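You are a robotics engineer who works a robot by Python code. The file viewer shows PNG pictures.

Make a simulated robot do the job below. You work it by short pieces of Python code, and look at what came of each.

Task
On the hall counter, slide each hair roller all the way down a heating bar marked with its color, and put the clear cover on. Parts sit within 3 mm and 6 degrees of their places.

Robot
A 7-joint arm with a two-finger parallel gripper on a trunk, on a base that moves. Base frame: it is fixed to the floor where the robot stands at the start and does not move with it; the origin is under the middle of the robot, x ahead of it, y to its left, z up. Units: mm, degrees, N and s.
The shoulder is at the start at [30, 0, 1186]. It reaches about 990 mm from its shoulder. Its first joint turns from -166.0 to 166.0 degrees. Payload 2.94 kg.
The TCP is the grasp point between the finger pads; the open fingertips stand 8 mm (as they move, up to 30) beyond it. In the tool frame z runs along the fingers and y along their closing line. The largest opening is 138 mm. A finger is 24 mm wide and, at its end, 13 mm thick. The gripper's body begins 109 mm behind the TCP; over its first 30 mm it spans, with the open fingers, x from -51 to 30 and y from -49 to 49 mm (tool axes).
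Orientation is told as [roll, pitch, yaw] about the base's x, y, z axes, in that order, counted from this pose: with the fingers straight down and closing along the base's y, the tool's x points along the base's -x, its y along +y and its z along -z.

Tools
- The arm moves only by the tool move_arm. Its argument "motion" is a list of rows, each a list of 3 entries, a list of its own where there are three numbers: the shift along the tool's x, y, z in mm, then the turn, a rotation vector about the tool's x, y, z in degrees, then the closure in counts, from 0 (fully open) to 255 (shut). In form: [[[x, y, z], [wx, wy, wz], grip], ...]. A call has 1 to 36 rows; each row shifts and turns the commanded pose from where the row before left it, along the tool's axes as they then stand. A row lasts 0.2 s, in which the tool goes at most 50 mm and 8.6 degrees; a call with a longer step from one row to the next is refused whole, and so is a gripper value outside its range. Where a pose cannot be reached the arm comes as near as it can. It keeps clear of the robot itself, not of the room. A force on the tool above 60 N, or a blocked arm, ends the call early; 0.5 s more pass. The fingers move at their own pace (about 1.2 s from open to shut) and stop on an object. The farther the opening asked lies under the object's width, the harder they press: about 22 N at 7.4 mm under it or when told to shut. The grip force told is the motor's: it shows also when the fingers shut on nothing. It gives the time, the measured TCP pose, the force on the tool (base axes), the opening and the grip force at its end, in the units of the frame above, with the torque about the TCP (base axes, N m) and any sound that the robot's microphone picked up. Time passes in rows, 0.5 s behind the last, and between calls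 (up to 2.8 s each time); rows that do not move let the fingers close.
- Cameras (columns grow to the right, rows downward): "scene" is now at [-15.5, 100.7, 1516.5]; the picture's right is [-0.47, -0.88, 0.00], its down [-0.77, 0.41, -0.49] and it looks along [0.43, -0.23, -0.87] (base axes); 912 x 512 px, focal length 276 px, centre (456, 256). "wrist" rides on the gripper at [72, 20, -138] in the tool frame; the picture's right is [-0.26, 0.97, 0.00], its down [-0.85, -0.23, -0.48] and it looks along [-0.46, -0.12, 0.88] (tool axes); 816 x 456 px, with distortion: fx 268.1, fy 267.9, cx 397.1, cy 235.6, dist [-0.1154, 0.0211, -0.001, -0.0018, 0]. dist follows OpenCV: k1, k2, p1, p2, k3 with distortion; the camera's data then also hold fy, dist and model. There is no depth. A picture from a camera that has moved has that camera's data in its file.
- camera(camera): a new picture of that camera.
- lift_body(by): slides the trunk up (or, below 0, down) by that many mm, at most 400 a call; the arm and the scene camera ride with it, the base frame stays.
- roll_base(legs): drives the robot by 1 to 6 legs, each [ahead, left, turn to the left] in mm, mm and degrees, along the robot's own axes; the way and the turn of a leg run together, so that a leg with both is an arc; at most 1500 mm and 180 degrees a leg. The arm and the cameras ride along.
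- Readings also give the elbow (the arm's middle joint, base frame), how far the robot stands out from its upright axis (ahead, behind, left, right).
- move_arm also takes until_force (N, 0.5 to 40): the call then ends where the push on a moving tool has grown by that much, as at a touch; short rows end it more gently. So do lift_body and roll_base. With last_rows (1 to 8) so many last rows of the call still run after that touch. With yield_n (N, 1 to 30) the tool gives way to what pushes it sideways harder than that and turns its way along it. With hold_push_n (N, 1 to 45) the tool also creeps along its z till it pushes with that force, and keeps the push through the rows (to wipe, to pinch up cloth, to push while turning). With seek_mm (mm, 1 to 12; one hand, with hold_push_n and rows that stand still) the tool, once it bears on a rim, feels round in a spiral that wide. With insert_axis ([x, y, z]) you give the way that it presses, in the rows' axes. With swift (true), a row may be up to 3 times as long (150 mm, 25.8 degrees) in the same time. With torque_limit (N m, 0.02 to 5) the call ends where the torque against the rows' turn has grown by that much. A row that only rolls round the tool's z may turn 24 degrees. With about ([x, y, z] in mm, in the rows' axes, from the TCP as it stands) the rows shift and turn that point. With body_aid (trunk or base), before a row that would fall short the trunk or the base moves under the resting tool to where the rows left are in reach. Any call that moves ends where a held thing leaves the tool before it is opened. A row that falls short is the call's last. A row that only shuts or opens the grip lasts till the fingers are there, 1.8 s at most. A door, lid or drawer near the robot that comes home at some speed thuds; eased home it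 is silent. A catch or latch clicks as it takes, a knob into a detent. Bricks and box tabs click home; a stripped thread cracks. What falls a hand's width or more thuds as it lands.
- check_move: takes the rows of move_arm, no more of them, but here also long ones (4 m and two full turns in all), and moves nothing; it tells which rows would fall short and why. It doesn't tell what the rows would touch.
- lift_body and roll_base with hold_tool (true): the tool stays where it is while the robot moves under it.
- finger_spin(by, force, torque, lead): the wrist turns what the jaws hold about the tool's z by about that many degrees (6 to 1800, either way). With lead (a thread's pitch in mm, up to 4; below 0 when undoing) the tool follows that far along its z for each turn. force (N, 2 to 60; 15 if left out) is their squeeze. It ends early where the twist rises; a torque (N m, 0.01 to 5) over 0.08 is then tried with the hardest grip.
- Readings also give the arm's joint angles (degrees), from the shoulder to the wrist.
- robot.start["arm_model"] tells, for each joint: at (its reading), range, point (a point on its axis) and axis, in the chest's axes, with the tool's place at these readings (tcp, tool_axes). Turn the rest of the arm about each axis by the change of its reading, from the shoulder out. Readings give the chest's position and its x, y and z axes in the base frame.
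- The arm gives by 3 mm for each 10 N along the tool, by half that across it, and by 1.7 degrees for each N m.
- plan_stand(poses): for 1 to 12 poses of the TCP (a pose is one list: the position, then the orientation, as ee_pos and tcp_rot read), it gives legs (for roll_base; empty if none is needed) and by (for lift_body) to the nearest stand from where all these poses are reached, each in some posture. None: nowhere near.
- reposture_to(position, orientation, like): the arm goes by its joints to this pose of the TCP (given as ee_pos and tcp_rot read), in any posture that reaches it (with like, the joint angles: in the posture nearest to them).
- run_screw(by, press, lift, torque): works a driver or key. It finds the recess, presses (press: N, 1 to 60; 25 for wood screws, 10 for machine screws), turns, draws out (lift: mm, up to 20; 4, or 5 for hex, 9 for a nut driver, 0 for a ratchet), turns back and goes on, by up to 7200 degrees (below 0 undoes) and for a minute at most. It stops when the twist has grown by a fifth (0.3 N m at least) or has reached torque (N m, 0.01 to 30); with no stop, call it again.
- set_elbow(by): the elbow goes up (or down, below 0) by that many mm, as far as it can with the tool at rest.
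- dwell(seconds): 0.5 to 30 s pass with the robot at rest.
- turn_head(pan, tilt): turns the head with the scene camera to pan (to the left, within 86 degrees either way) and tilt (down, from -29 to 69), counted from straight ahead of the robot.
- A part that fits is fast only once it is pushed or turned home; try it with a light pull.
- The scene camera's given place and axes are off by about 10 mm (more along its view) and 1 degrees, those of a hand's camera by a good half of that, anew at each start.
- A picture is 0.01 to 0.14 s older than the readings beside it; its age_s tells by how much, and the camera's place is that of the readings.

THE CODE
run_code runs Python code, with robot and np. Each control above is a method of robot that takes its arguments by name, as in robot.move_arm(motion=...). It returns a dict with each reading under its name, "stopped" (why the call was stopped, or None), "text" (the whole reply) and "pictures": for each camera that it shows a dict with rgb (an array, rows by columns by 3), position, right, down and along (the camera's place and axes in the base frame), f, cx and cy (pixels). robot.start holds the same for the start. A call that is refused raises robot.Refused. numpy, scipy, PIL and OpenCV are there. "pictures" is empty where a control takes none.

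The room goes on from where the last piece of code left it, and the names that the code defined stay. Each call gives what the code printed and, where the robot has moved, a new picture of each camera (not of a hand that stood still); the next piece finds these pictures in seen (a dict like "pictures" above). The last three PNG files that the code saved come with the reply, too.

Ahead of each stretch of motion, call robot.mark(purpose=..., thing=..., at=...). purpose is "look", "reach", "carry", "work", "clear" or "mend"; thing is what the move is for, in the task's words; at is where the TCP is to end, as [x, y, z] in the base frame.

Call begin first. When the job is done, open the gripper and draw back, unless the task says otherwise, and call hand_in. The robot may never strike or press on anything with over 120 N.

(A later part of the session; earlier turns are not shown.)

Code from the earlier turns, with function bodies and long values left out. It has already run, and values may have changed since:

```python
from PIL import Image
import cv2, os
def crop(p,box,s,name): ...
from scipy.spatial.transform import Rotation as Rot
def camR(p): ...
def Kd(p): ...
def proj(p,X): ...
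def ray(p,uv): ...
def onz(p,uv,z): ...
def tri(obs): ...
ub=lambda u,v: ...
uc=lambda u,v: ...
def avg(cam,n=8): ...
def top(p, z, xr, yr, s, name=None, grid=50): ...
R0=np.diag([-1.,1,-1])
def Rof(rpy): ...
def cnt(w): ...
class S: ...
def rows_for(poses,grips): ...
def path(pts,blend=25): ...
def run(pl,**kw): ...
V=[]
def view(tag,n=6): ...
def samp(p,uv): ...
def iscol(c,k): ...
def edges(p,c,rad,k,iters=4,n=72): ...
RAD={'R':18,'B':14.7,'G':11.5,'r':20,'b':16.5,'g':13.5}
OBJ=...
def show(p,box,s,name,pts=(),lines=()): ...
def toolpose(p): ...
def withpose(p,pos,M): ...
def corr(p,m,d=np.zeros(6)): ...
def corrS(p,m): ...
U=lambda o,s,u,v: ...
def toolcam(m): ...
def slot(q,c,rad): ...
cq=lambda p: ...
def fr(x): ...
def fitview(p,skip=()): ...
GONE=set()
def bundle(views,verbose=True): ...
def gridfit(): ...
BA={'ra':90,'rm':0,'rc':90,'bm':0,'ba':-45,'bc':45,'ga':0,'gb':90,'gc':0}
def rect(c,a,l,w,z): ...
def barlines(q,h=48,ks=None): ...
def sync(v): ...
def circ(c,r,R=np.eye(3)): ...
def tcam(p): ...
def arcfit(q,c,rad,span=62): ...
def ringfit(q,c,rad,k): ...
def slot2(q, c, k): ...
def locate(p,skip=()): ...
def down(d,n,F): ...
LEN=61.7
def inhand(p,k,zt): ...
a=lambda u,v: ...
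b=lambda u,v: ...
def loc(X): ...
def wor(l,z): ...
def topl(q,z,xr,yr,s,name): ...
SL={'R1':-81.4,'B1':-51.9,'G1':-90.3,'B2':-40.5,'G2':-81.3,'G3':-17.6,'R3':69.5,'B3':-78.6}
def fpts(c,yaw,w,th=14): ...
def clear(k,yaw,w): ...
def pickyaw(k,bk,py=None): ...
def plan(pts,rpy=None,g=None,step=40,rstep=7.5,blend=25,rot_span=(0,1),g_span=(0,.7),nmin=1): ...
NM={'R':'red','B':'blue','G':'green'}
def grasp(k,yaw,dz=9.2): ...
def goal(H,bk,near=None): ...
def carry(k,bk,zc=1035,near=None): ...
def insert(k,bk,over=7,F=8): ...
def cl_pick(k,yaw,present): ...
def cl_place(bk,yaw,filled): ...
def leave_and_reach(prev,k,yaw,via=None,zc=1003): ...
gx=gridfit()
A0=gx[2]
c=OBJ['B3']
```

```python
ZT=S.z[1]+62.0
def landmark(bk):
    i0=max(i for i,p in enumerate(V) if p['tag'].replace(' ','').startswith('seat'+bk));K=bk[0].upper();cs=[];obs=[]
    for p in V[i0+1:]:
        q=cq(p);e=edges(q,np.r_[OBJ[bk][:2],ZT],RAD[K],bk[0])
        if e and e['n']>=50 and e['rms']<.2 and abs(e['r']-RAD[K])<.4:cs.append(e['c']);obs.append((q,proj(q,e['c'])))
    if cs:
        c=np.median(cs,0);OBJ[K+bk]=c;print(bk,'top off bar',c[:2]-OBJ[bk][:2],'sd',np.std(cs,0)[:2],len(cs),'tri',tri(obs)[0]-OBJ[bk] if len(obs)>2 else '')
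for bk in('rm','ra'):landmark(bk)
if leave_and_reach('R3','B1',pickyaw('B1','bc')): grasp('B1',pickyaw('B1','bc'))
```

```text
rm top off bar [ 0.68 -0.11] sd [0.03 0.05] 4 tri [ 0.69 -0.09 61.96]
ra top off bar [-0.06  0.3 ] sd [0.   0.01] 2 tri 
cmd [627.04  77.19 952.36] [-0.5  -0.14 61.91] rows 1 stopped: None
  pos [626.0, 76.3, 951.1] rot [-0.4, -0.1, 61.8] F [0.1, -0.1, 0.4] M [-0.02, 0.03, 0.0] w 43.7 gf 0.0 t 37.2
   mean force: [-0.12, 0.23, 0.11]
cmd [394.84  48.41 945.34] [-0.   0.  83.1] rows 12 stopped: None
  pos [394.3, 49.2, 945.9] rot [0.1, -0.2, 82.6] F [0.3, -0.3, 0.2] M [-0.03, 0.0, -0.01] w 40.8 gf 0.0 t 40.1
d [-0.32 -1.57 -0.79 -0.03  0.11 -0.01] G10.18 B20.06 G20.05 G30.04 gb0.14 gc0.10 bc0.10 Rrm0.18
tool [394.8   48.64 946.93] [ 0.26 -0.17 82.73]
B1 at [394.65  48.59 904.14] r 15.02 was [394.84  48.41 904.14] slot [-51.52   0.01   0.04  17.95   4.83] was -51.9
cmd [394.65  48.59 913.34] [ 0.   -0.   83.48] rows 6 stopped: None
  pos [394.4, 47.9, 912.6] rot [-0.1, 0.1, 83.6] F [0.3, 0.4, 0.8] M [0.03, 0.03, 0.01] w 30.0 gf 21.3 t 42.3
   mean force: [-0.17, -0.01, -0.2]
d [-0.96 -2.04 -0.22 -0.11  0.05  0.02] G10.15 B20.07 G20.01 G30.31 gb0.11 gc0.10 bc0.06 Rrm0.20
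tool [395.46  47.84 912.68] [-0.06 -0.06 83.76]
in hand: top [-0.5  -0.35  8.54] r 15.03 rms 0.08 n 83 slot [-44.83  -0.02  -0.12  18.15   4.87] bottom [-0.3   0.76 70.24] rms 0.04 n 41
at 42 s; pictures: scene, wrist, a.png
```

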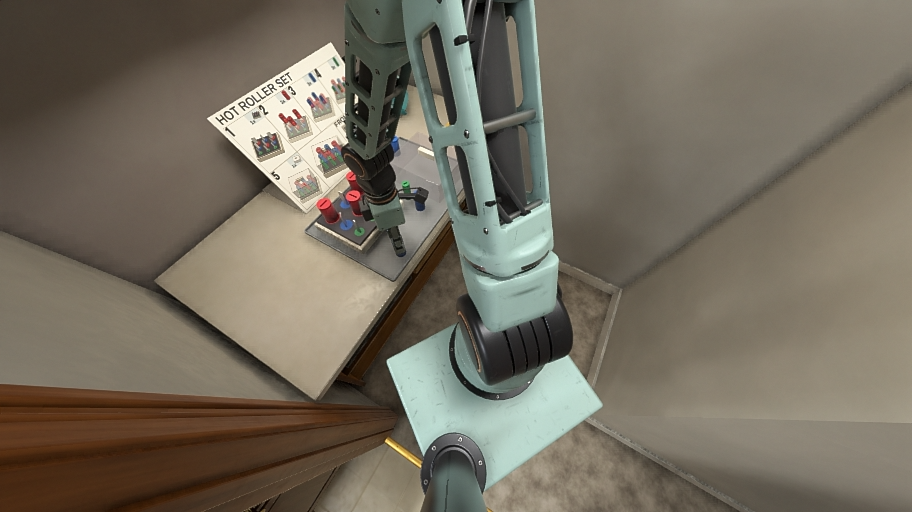

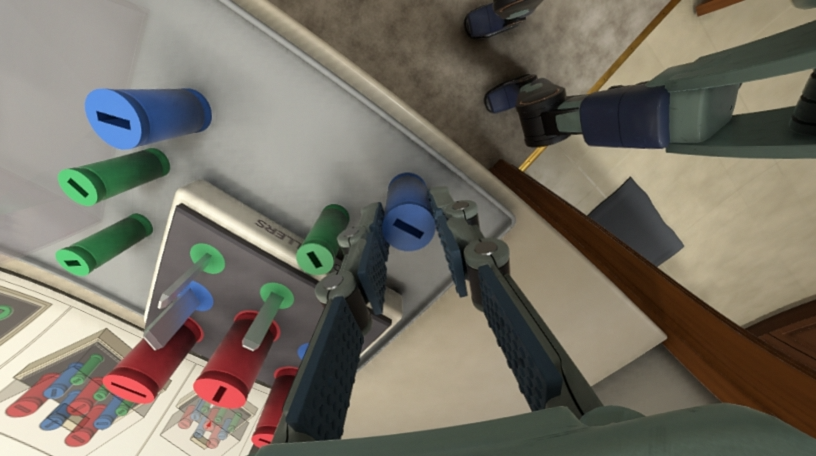

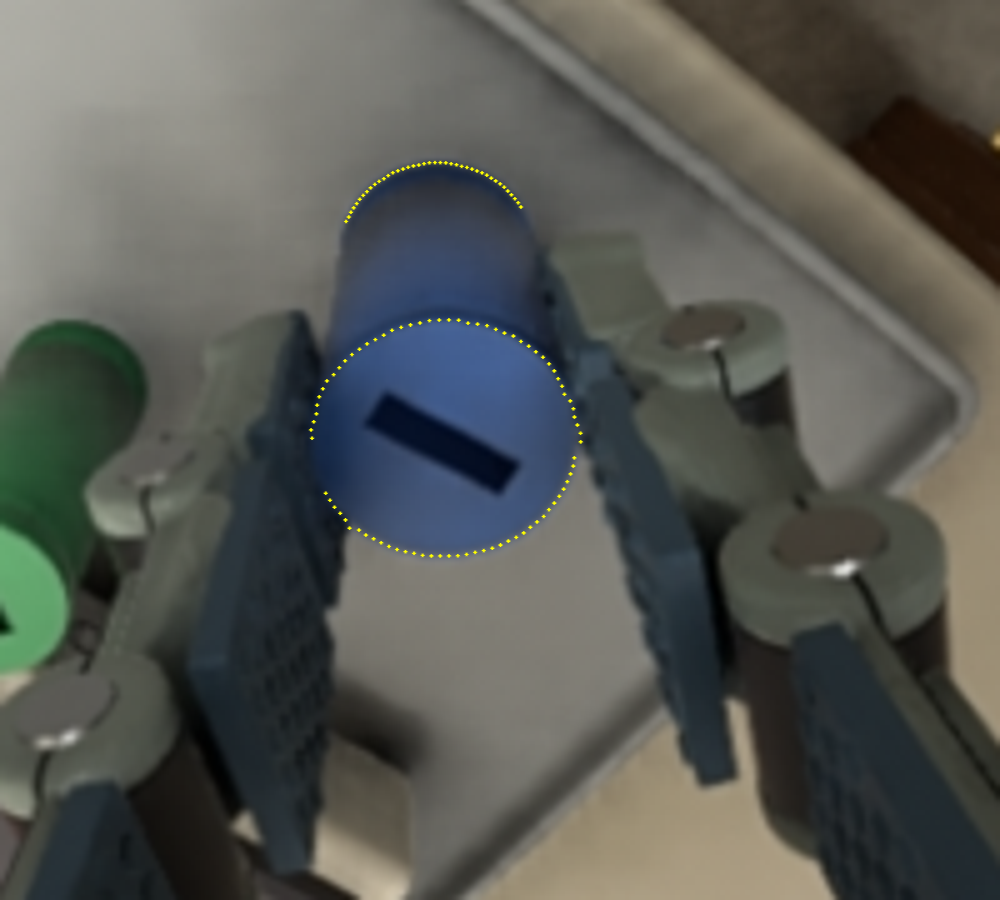

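```python
carry('B1','bc',zc=1032)
```

```text
cmd [ 585.24   52.67 1010.94] [-1.03 -0.18 32.4 ] rows 12 stopped: None
  pos [583.7, 56.3, 1009.4] rot [-1.4, 0.1, 32.5] F [0.3, 0.7, 0.1] M [0.03, -0.02, 0.02] w 30.0 gf 21.4 t 45.2
d [-0.01  0.96 -1.01 -0.02 -0.08 -0.01] G10.06 B20.03 G20.04 G30.10 B30.12 ga0.04 gb0.03 gc0.03 ba0.01 Rrm0.05 Rra0.14
tool [ 584.3    55.72 1009.78] [-1.38  0.03 32.55]
in hand: top [-0.52 -0.37  8.54] r 15.06 rms 0.08 n 90 slot [-45.     0.06  -0.03  18.03   4.88] bottom [-0.14  0.68 70.24] rms 0.12 n 41
bottom off bar [-1.03  2.4   7.84] yaw off 0.32 seat [585.2   52.65 952.64]
at 45 s; pictures: scene, wrist, a.png
```

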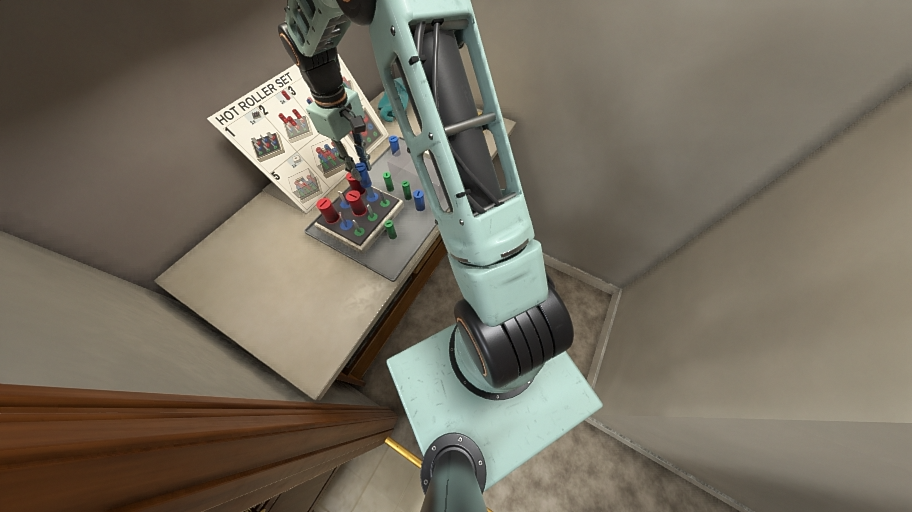

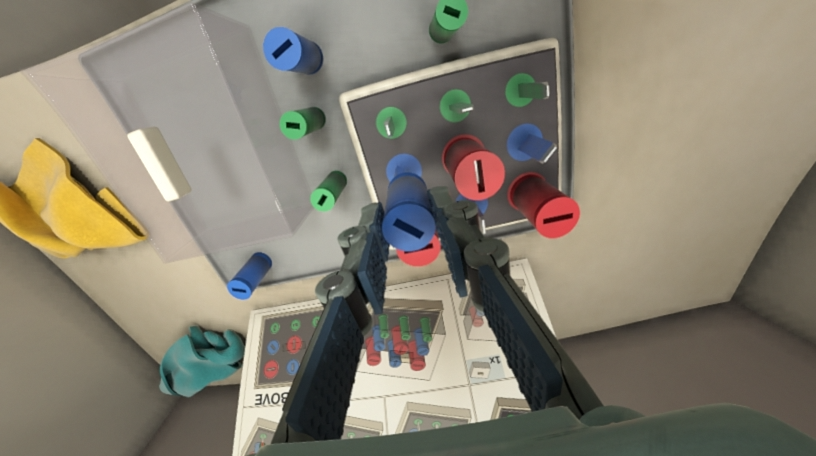

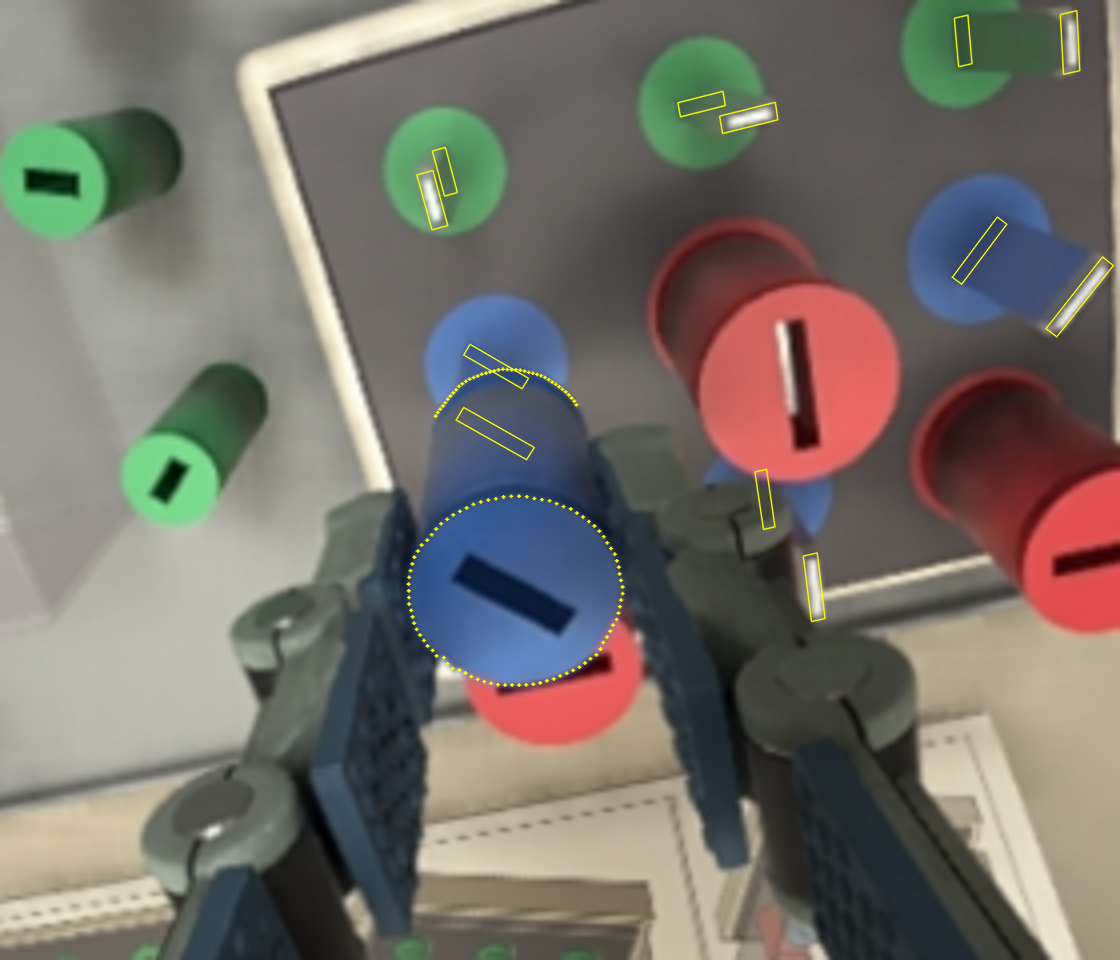

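```python
insert('B1','bc')
```

```text
bottom off bar [-1.03  2.4   7.84] yaw off 0.32 seat [585.2   52.65 952.64]
cmd [585.2   52.65 945.64] [-0.98 -0.35 32.24] rows 19 stopped: stopped in row 19: the force on the tool changed by as much as was asked; the commanded pose now lies on the row's line, as far along as the tool got
  pos [585.4, 52.4, 952.5] rot [-0.8, -0.4, 32.2] F [-0.4, 3.6, 0.8] M [0.04, 0.11, 0.01] w 30.0 gf 21.1 t 49.5
d [ 0.27 -0.29 -0.51  0.02 -0.01 -0.09] B20.03 G20.03 G30.05 B30.06 ga0.04 gb0.03 gc0.05 ba0.02 Rrm0.02 Rra0.11
tool [585.81  51.94 952.32] [-0.83 -0.41 32.16]
in hand: top [-0.61 -0.34  8.54] r 15.11 rms 0.10 n 90 slot [-44.96   0.14  -0.01  17.97   4.89] bottom [-0.27  0.78 70.24] rms 0.07 n 41
bottom rel. seat [ 0.65 -0.37 -0.33]
at 49 s; pictures: scene, wrist, a.png
```

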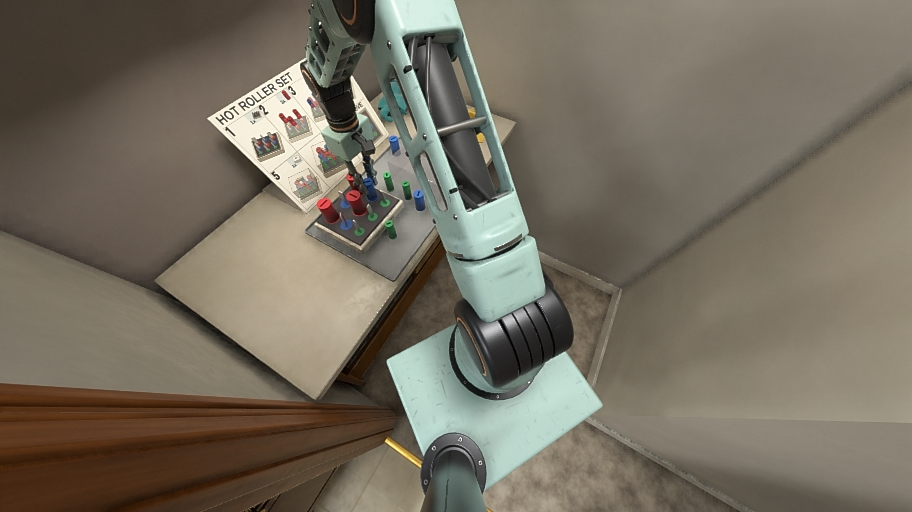

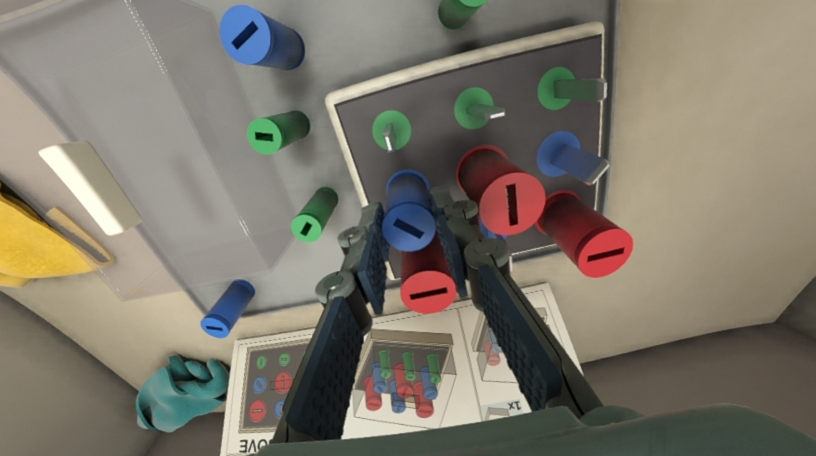

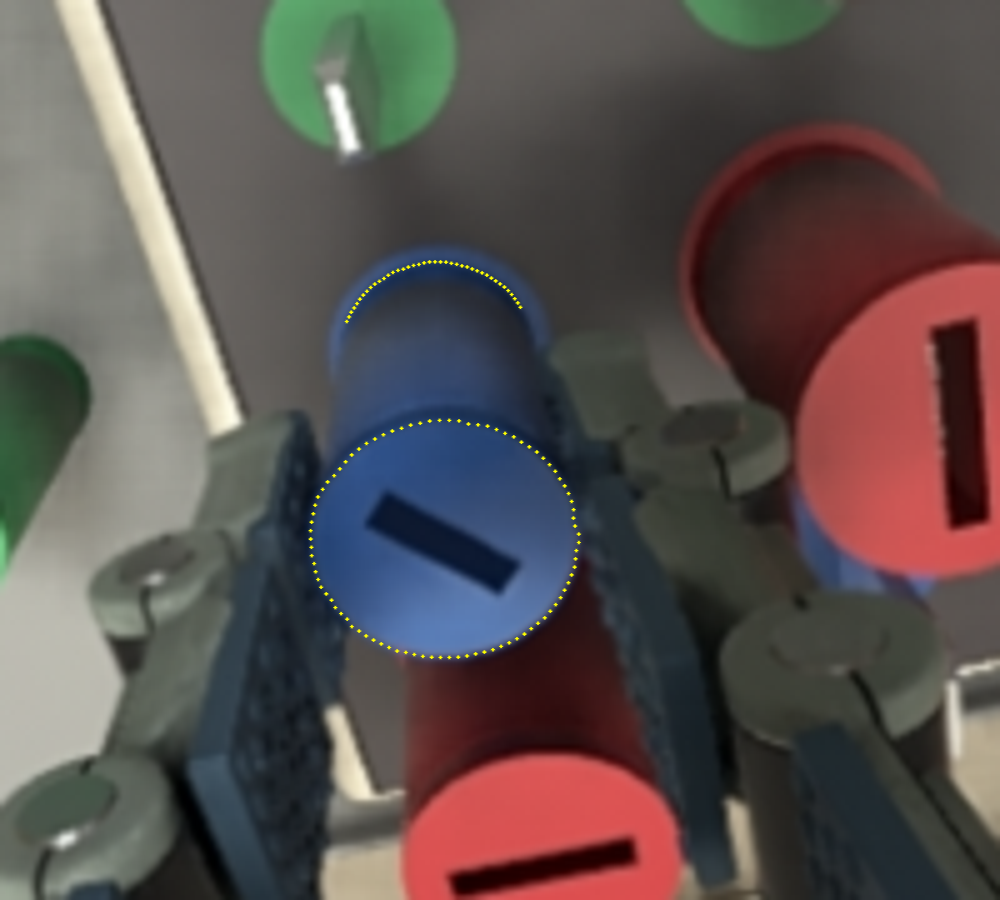

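```python
landmark('rc')
if leave_and_reach('B1','B2',pickyaw('B2','bm')): grasp('B2',pickyaw('B2','bm'))
```

```text
rc top off bar [-0.26 -0.25] sd [0.14 0.04] 3 tri [-0.25 -0.23 62.01]
cmd [585.81  51.94 952.32] [-0.83 -0.41 32.16] rows 1 stopped: None
  pos [585.4, 52.1, 952.5] rot [-0.9, -0.2, 32.0] F [-0.3, 0.4, 0.0] M [0.03, -0.01, 0.01] w 36.0 gf 0.1 t 50.9
   mean force: [0.06, 0.6, 0.09]
cmd [515.66 -67.07 945.34] [  0.    0.  -40.5] rows 19 stopped: None
  pos [514.0, -67.1, 944.3] rot [-0.2, 0.1, -40.5] F [-0.6, -0.6, -0.5] M [-0.04, 0.03, -0.01] w 42.0 gf 0.0 t 55.0
d [ 1.16 -0.37  0.73  0.03  0.08 -0.01] G30.14 B30.18 gc0.01 Rrc0.07
tool [514.2  -66.69 943.75] [ -0.21  -0.03 -40.44]
B2 at [515.52 -67.02 904.14] r 14.97 was [515.66 -67.07 904.14] slot [-40.04   0.11  -0.05  17.65   4.66] was -40.5
cmd [515.52 -67.02 913.34] [  0.     0.   -40.04] rows 6 stopped: None
  pos [516.1, -66.8, 914.2] rot [0.2, 0.1, -40.4] F [0.3, 0.3, 0.0] M [0.0, 0.02, -0.01] w 30.2 gf 16.3 t 57.2
   mean force: [-0.19, 0.1, -0.06]
d [ 0.5  -0.62  1.36 -0.02 -0.08 -0.05] G30.03 gc0.01
tool [516.29 -66.73 914.01] [  0.2    0.06 -40.29]
in hand: top [0.09 0.53 9.87] r 15.05 rms 0.11 n 77 slot [-0.31 -0.06  0.12 17.73  4.7 ] bottom [ 0.06 -1.15 71.57] rms 0.06 n 41
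at 57 s; pictures: scene, wrist, a.png
```

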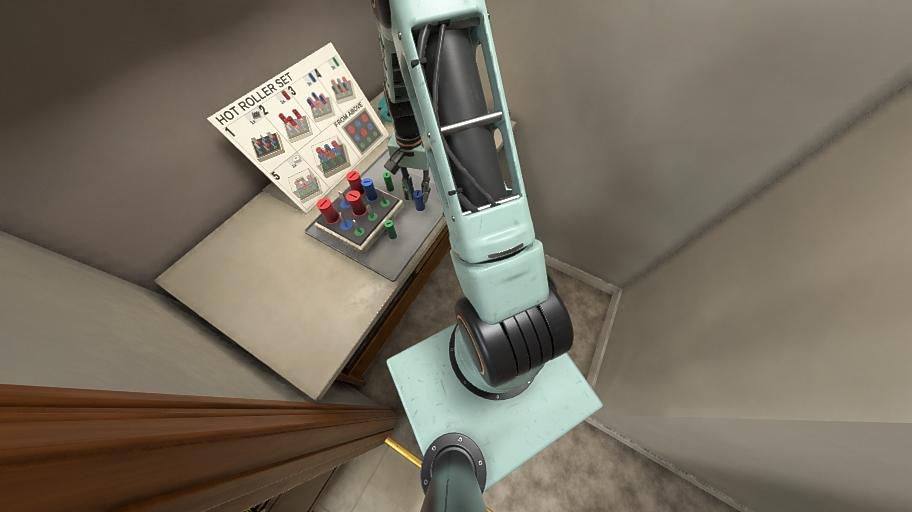

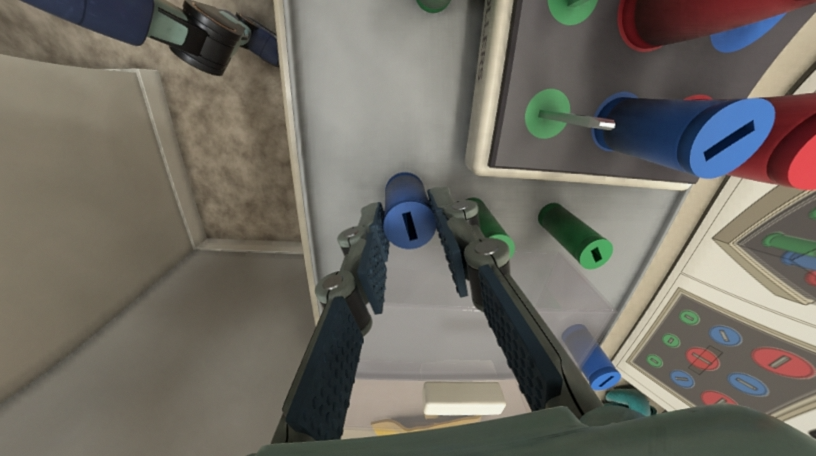

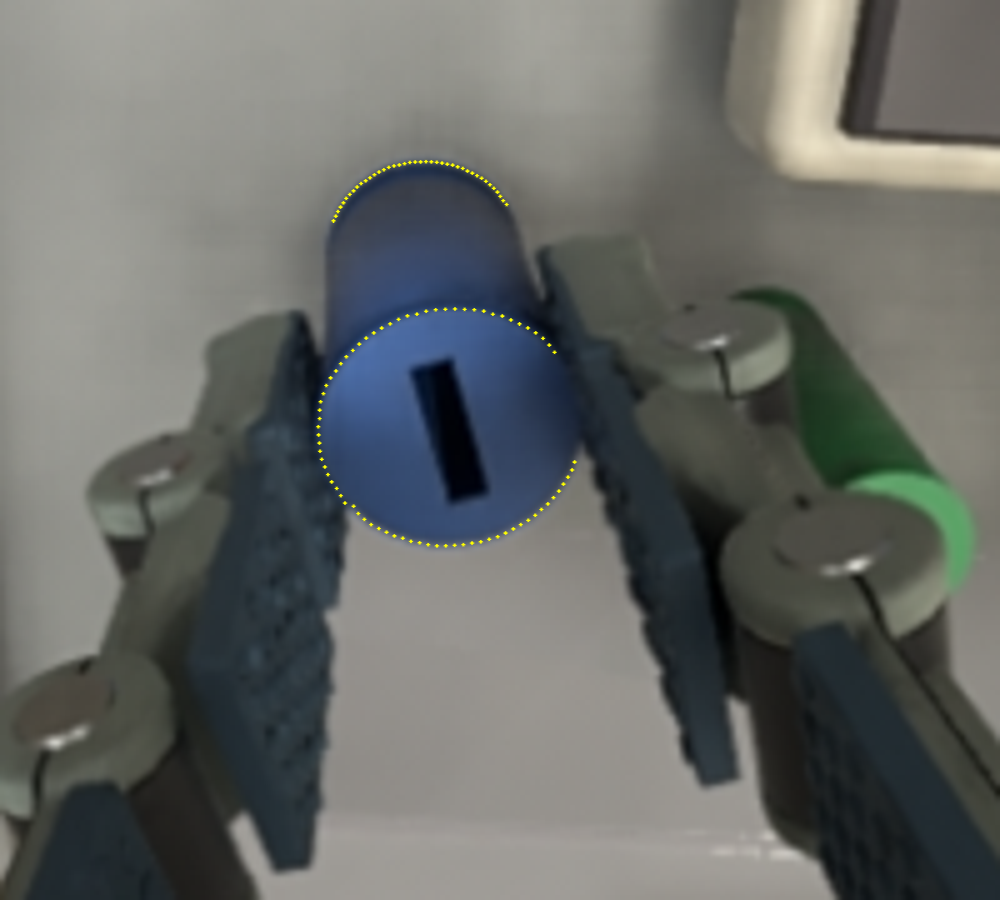

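```python
carry('B2','bm',zc=1038)
```

```text
cmd [ 597.9   127.68 1012.28] [ 1.56  0.02 31.93] rows 17 stopped: None
  pos [598.2, 127.2, 1011.9] rot [1.5, 0.0, 32.2] F [0.1, 0.7, -0.1] M [-0.03, 0.0, 0.0] w 30.2 gf 21.2 t 61.1
d [-0.04 -0.54  0.43 -0.01  0.12 -0.04] G20.05 G30.06 B30.03 ga0.06 gb0.06 gc0.02 ba0.07 Rrm0.06 Rra0.18 Rrc0.12
tool [ 598.19  126.4  1012.76] [ 1.49 -0.01 32.22]
in hand: top [-0.03  0.43  9.87] r 15.04 rms 0.17 n 85 slot [-0.24  0.14  0.17 17.82  4.98] bottom [-0.89 -0.19 71.57] rms 0.35 n 26
bottom off bar [ 0.67 -0.01  9.5 ] yaw off 0.23 seat [597.77 127.91 953.98]
at 61 s; pictures: scene, wrist, a.png
```

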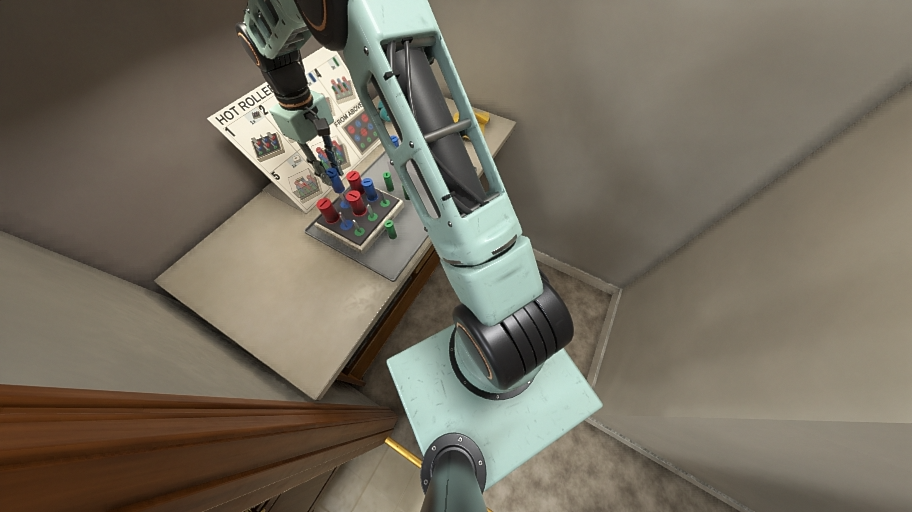

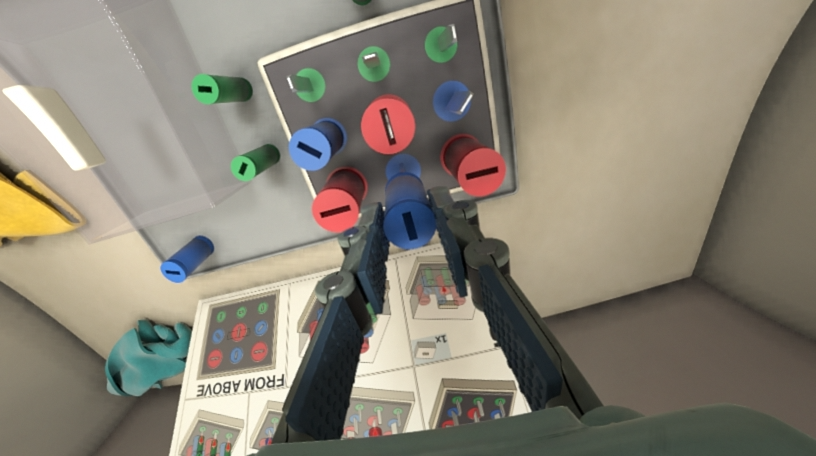

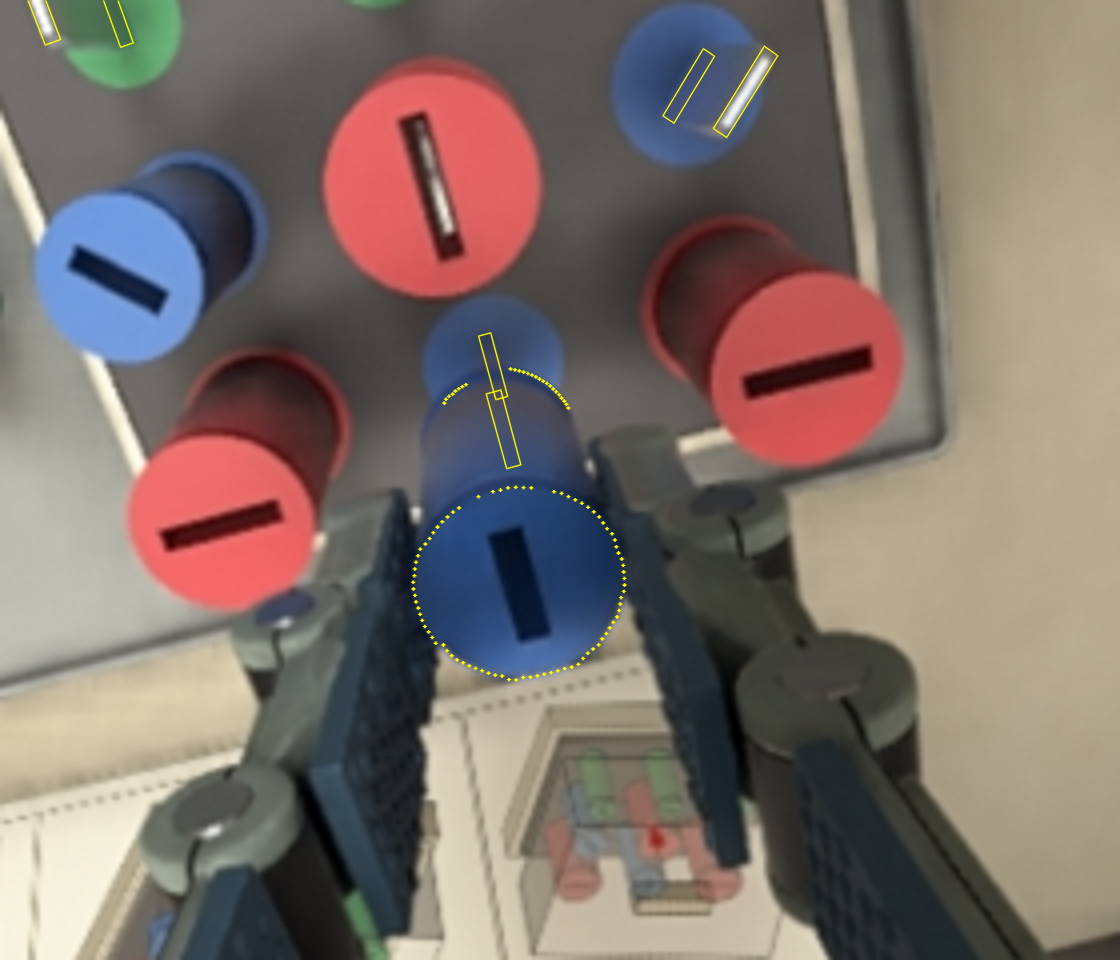

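```python
Hg=inhand(V[-2],'B2',S.zt)
ims=[]
for p in V[-2:]:
    q=dict(p);q['rgb']=np.clip((p['f32']-20)*1.8,0,255).astype(np.uint8)
    show(q,(370,150,450,260),8,'t.png',[Hg['pts'][1][::4]]);ims.append(np.array(Image.open('t.png')))
os.remove('t.png');Image.fromarray(np.hstack(ims)).save('a.png')
```

```text
in hand: top [0.09 0.53 9.87] r 15.05 rms 0.11 n 77 slot [-0.31 -0.06  0.12 17.73  4.7 ] bottom [ 0.06 -1.15 71.57] rms 0.06 n 41
at 61 s; pictures: a.png
```

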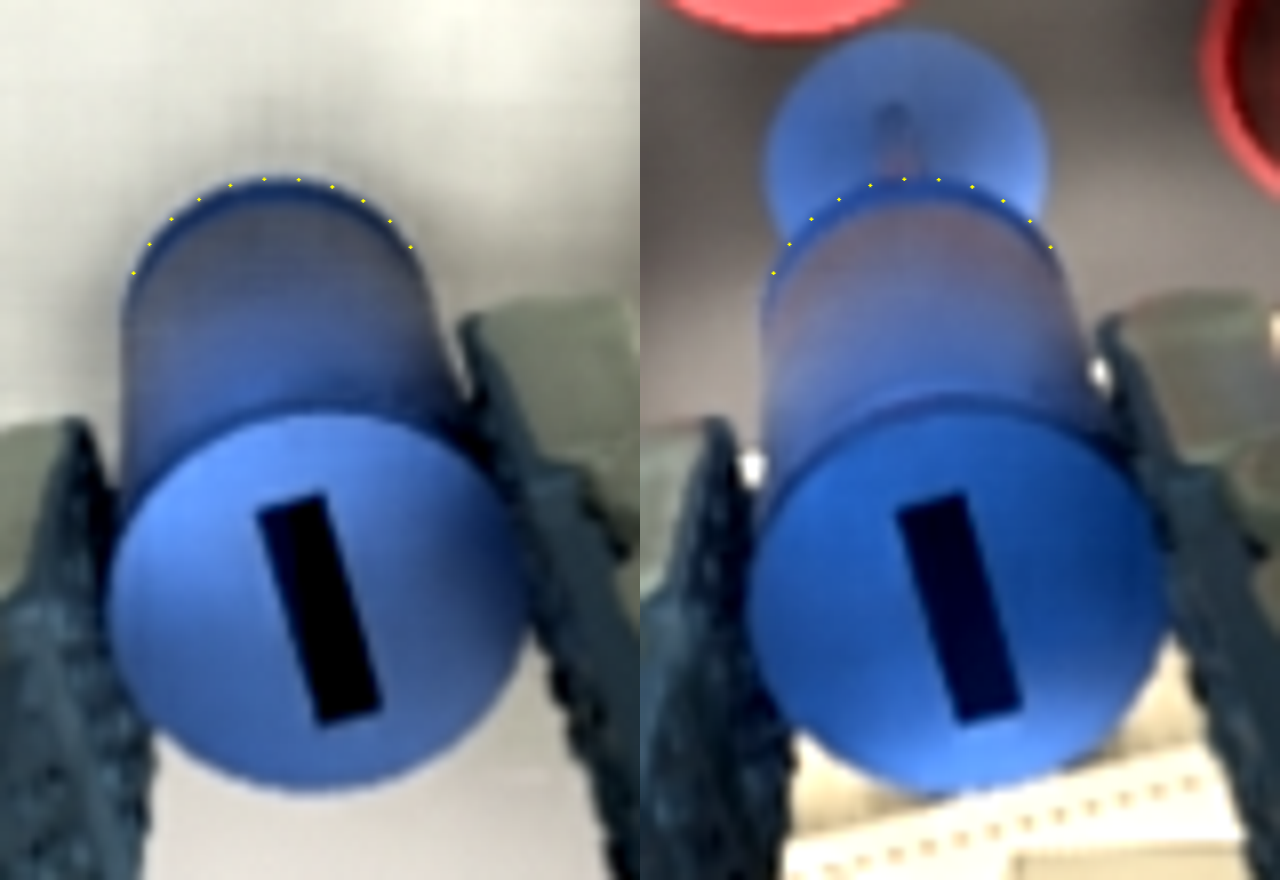

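```python
S.H=Hg
def insert(k,bk,over=7,F=8,gain=.75):
    seat,Q=goal(S.H,bk);z=S.p[2];zs=[];zt_=seat[2]+49.3
    robot.mark(purpose='work',thing=NM[k[0]]+' hair roller down its heating bar',at=[float(a) for a in seat])
    xy=seat[:2]+(1-gain)*(S.p+S.R@S.H['bot']-OBJ[bk])[:2]
    while z>seat[2]-over+.01:
        z=max(z-(2 if (zt_-4<z<zt_+12 or z<seat[2]+3) else 5),seat[2]-over);zs.append(z)
    r=run(rows_for([(np.r_[xy,z],Q) for z in zs],[S.g]*len(zs)),until_force=F)
    v=view('seat'+bk);locate(v,skip=(bk,));H1=inhand(v,k,S.zt);d=S.p+S.R@H1['bot']-OBJ[bk];print('bottom rel. seat',d)
    if d[2]<2:GONE.add(bk)
    show(v,(320,120,520,300),5,'a.png',H1['pts'])
insert('B2','bm')
```

```text
bottom off bar [ 0.37 -1.33  9.48] yaw off 0.29 seat [597.9  127.68 953.98]
cmd [597.99 127.35 946.98] [ 1.56  0.02 31.93] rows 20 stopped: stopped in row 20: the force on the tool changed by as much as was asked; the commanded pose now lies on the row's line, as far along as the tool got
  pos [597.6, 127.2, 954.0] rot [1.6, 0.0, 31.6] F [-1.8, 1.6, 0.3] M [0.03, 0.04, -0.01] w 30.2 gf 22.0 t 65.5
d [ 0.02  0.91  0.93  0.03  0.01 -0.06] G20.04 G30.09 B30.05 ga0.03 gb0.05 gc0.06 ba0.06 Rrm0.06 Rra0.22 Rrc0.13
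tool [598.07 127.   953.7 ] [ 1.59  0.02 31.71]
in hand: top [0.03 0.41 9.87] r 15.03 rms 0.14 n 90 slot [-1.08  0.18  0.09 17.89  5.05] bottom [ 0.   -0.93 71.57] rms 0.31 n 36
bottom rel. seat [ 0.09 -0.41 -0.27]
at 65 s; pictures: scene, wrist, a.png
```

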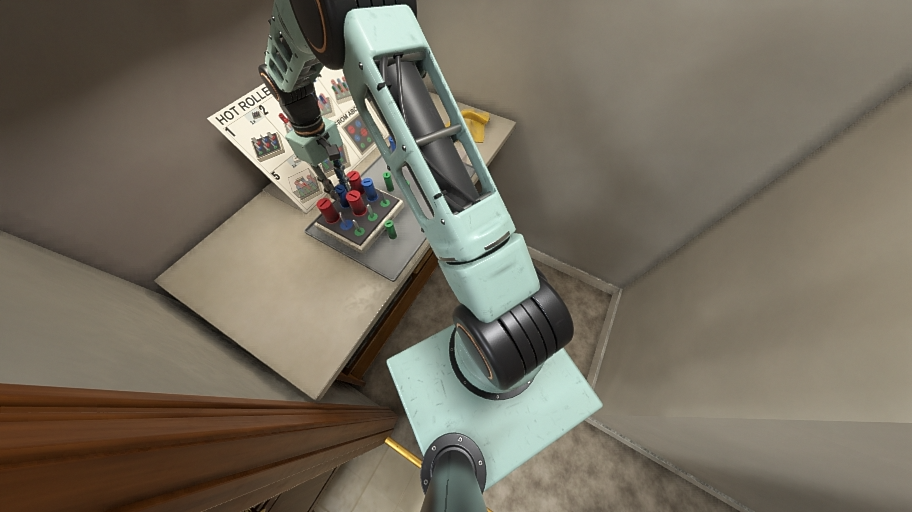

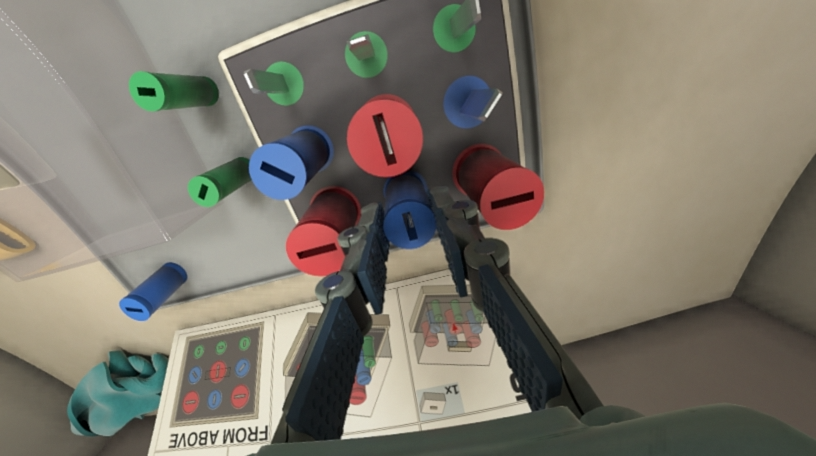

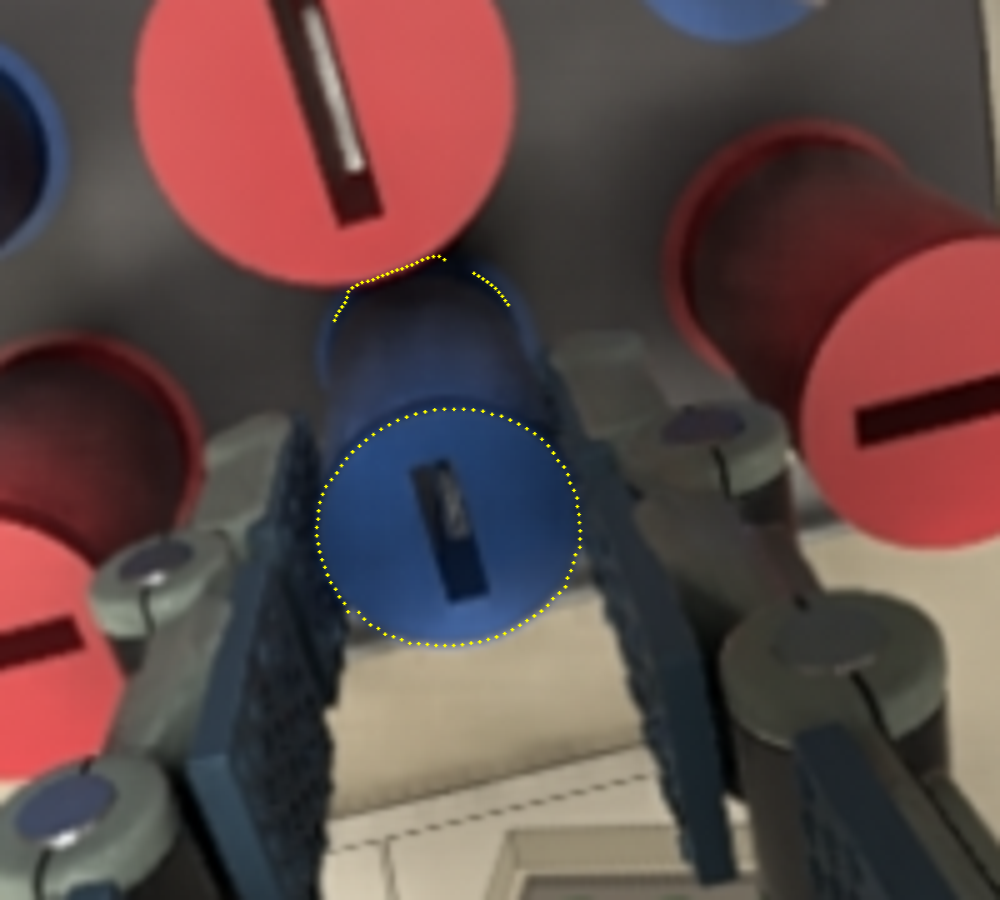

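```python
landmark('bc')
PP=np.array([0,0,19.]);S.pitch=0
def gpose(k,yaw,pitch,dz=9.2):
    c=OBJ[k];Q=Rof([0,pitch,yaw]);return np.array([c[0],c[1],S.z[0]+dz-19])-Q@PP,Q
for pitch in(-8,-12,-15):
    g,Q=gpose('B3',pickyaw('B3','ba'),pitch);w=g-Q@[0,0,272]
    print(pitch,g,np.linalg.norm(w-[30,0,1185]),np.linalg.norm(w+[0,0,115]-[30,0,1185]),robot.check_move(motion=plan([[S.p[0],S.p[1],1008],g+[0,0,115],g],Q,blend=2)[0])['text'])
```

```text
bc top off bar [ 0.3  -0.59] sd [0.02 0.04] 4 tri [ 0.33 -0.58 61.96]
-8 [771.4  -92.02 913.16] 713.4232367156333 722.2360379943188 would fall short: row 11, 12 (row 11: the arm is stretched; short by 7.0 mm and 1.0 degrees; another posture of the arm reaches the last pose; with body_aid the robot looks for a place from which the rows are in reach)
-12 [770.31 -91.3  912.93] 695.8270568400736 704.284211095833 every row is in reach
-15 [769.51 -90.76 912.69] 682.9051848466698 690.9286830744827 every row is in reach
at 65 s; pictures: scene, wrist
```

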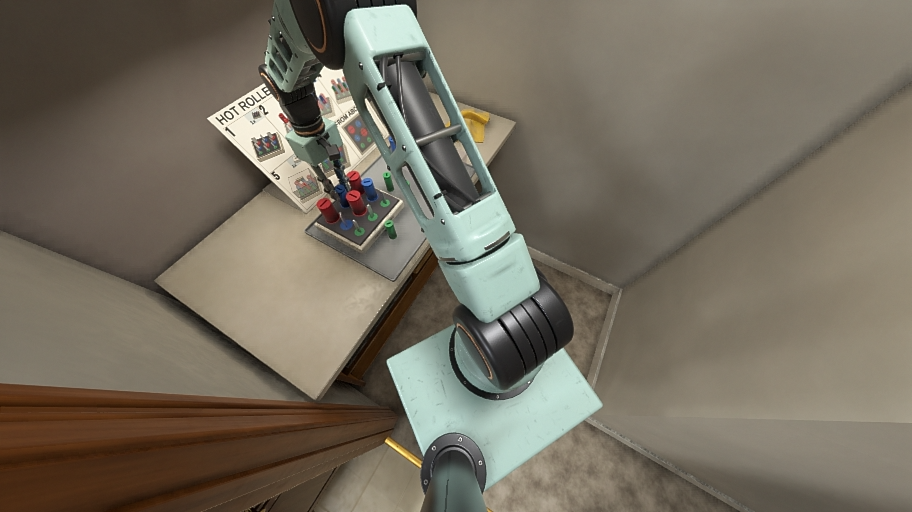

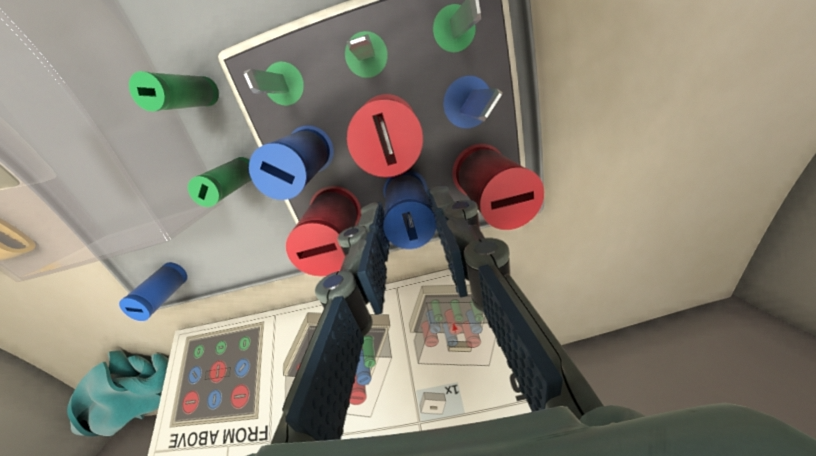

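```python
def inhand(p,k,zt):
    G=R0@Rof([0,S.pitch,0]);q=tcam(p);q=withpose(q,G@(q['position']-PP)+PP,G@camR(q))
    e=ringfit(q,[0.,0,zt],RAD[k[0]],k[0].lower());s=slot2(q,e['c'],k)
    b,rms,pts=arcfit(q,e['c']+[0,0,LEN],RAD[k[0]])
    print('in hand: top',e['c'],'r %.2f rms %.2f n %d'%(e['r'],e['rms'],e['n']),'slot',s,'bottom',b,'rms %.2f n %d'%(rms,len(pts)))
    return dict(top=G.T@(e['c']-PP)+PP,bot=G.T@(b-PP)+PP,ang=s[0],pts=[e['pts'],pts],r=e['r'],rms=rms)
def goal(H,bk,near=None):
    yaw0=Rot.from_matrix(S.R@R0).as_euler('xyz',degrees=True)[2];n0=yaw0 if near is None else near
    yaw=A0+BA[bk]+H['ang'];yaw=n0+(yaw-n0+90)%180-90
    Q=Rof([0,S.pitch,yaw]);ax=H['bot']-H['top'];ax/=np.linalg.norm(ax)
    Q=Rot.from_rotvec(np.cross(Q@ax,[0,0,-1])).as_matrix()@Q
    seat=OBJ[bk]-Q@H['bot'];now=S.p+S.R@H['bot']
    if near is None:print('bottom off bar',now-OBJ[bk]-[0,0,49.3],'yaw off %.2f'%(yaw0-yaw),'seat',seat)
    return seat,Q
def leave_and_reach(prev,k,yaw,pitch=0,via=None,zc=1003):
    robot.mark(purpose='clear',thing=NM[prev[0]]+' hair roller',at=[float(a) for a in S.p])
    run(([[[0,0,0],[0,0,0],cnt(2*RAD[prev[0]]+6.5)]],S.p,S.R))
    c=OBJ[k];S.pitch=pitch;g,Q=gpose(k,yaw,pitch);robot.mark(purpose='reach',thing=NM[k[0]]+' hair roller',at=[float(a) for a in g])
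    pts=[[S.p[0],S.p[1],zc+5]]+(via or [])+[[g[0],g[1],zc],g+[0,0,34]]
    L=path([S.p]+pts,25)[1][-1]
    run(plan(pts,Q,cnt(2*RAD[k[0]]+11.5),step=45,rstep=8.3,blend=25,rot_span=(32/L,1-10/L),g_span=(40/L,1-50/L)))
    v=view('at'+k);locate(v,skip=(k,));q=cq(v);e=ringfit(q,c,RAD[k[0]],k[0].lower());s=slot2(q,e['c'],k)
    print(k,'at',e['c'],'r %.2f'%e['r'],'was',c,'slot',s,'was',SL[k]);ok=np.linalg.norm(e['c']-c)<1.5 and abs((s[0]-SL[k]+90)%180-90)<3 and np.linalg.norm(S.p[:2]-g[:2])<7
    OBJ[k]=e['c'];SL[k]=s[0];return ok
def grasp(k,yaw,dz=9.2):
    g,Q=gpose(k,yaw,S.pitch,dz);g[:2]+=.2*(S.p-g)[:2]
    rows,p,R=plan([[g[0],g[1],S.p[2]-8],g],Q,step=14,blend=4)
    rows+=[[[0,0,0],[0,0,0],S.g],[[0,0,0],[0,0,0],cnt(2*RAD[k[0]]-8.5)]]
    run((rows,p,R));v=view('grip'+k);locate(v,skip=(k,));S.zt=(S.p+S.R@PP)[2]+19-S.z[0];S.H=inhand(v,k,S.zt);GONE.add(k)
    show(v,(320,120,520,300),5,'a.png',S.H['pts'])
def carry(k,bk,zc=1035,near=None,via=None):
    seat,Q=goal(S.H,bk,A0 if near is None else near)
    robot.mark(purpose='carry',thing=NM[k[0]]+' hair roller',at=[float(a) for a in seat])
    pts=(via or [[S.p[0],S.p[1],zc]])+[[seat[0],seat[1],zc],seat+[0,0,49.3+9]];L=path([S.p]+pts,25)[1][-1]
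    pl=plan(pts,Q,step=42,rstep=8.3,blend=25,rot_span=(35/L,1-15/L));ck=robot.check_move(motion=pl[0])['text'];assert 'every row' in ck,ck
    run(pl)
    v=view('over'+bk);locate(v,skip=(bk,));H=inhand(v,k,S.zt)
    if H['rms']<.15 or np.linalg.norm(H['top']-S.H['top'])>.5:S.H=H
    else:print('kept the grasp measurement')
    goal(S.H,bk)
    show(v,(280,80,560,320),4,'a.png',S.H['pts'],lines=barlines(cq(v),49.3,[j for j in BA if j not in GONE]))
print(leave_and_reach('B2','B3',pickyaw('B3','ba'),-15))
```

```text
cmd [598.07 127.   953.7 ] [ 1.59  0.02 31.71] rows 1 stopped: None
  pos [598.7, 126.0, 953.1] rot [1.6, 0.0, 31.6] F [-0.7, -0.5, 0.3] M [0.03, 0.01, 0.0] w 35.8 gf 0.1 t 66.0
   mean force: [-0.86, 1.0, 0.21]
cmd [769.51 -90.76 946.69] [  0.  -15.  -33.6] rows 14 stopped: None
  pos [770.6, -91.5, 945.7] rot [-0.2, -15.3, -33.6] F [-0.2, 0.6, -1.0] M [-0.02, 0.0, -0.01] w 41.6 gf 0.0 t 69.3
no marks seen
B3 at [774.52 -95.07 904.14] r 15.03 was [773.6  -93.48 904.14] slot [-78.7    0.09  -0.05  17.87   4.82] was -78.6
False
at 69 s; pictures: scene, wrist
```

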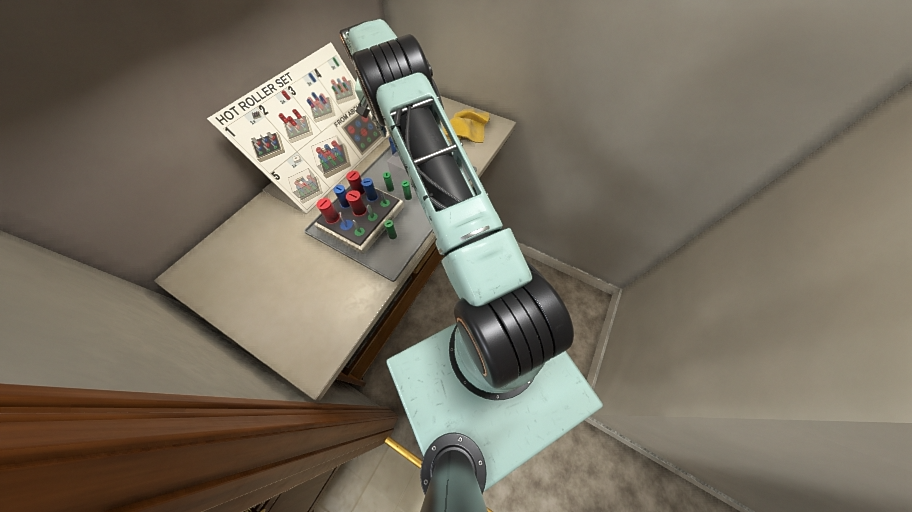

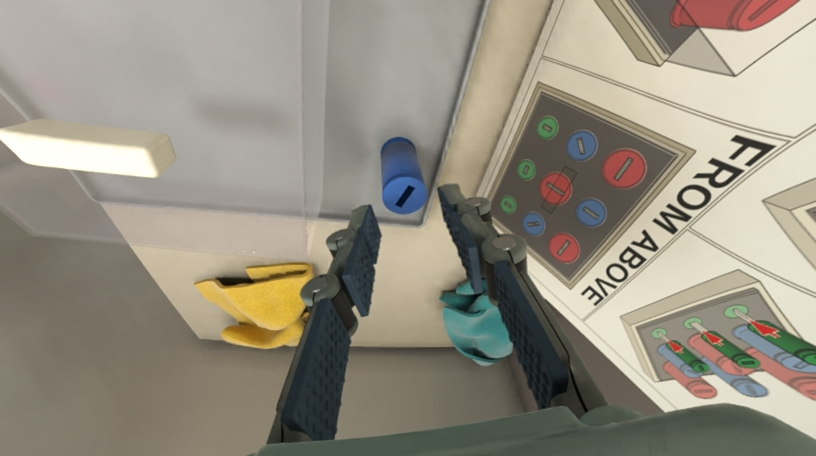

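```python
_loc=locate
def locate(p,skip=()):
    _loc(p,skip)
    if not p['E']:sync(p)
sync(V[-1]);grasp('B3',pickyaw('B3','ba'));print(S.zt)
crop(V[-2],(470,60,720,310),4,'b.png')
```

```text
tool [770.97 -92.38 945.95] [ -0.27 -15.36 -33.55]
cmd [770.54 -92.35 912.69] [ -0.  -15.  -33.7] rows 6 stopped: None
  pos [769.5, -88.8, 912.9] rot [0.4, -14.7, -33.8] F [-0.8, 0.0, 2.3] M [-0.02, -0.02, -0.02] w 30.1 gf 21.0 t 71.6
   mean force: [-0.49, -0.22, 0.82]
no marks seen
tool [768.76 -88.75 912.27] [  0.37 -14.78 -33.74]
in hand: top [-2.03  0.52  8.76] r 15.12 rms 0.23 n 90 slot [44.5   0.05  0.04 17.84  4.74] bottom [-2.15 -0.89 70.46] rms 0.06 n 41
8.76073243811993
at 72 s; pictures: scene, wrist, a.png, b.png
```

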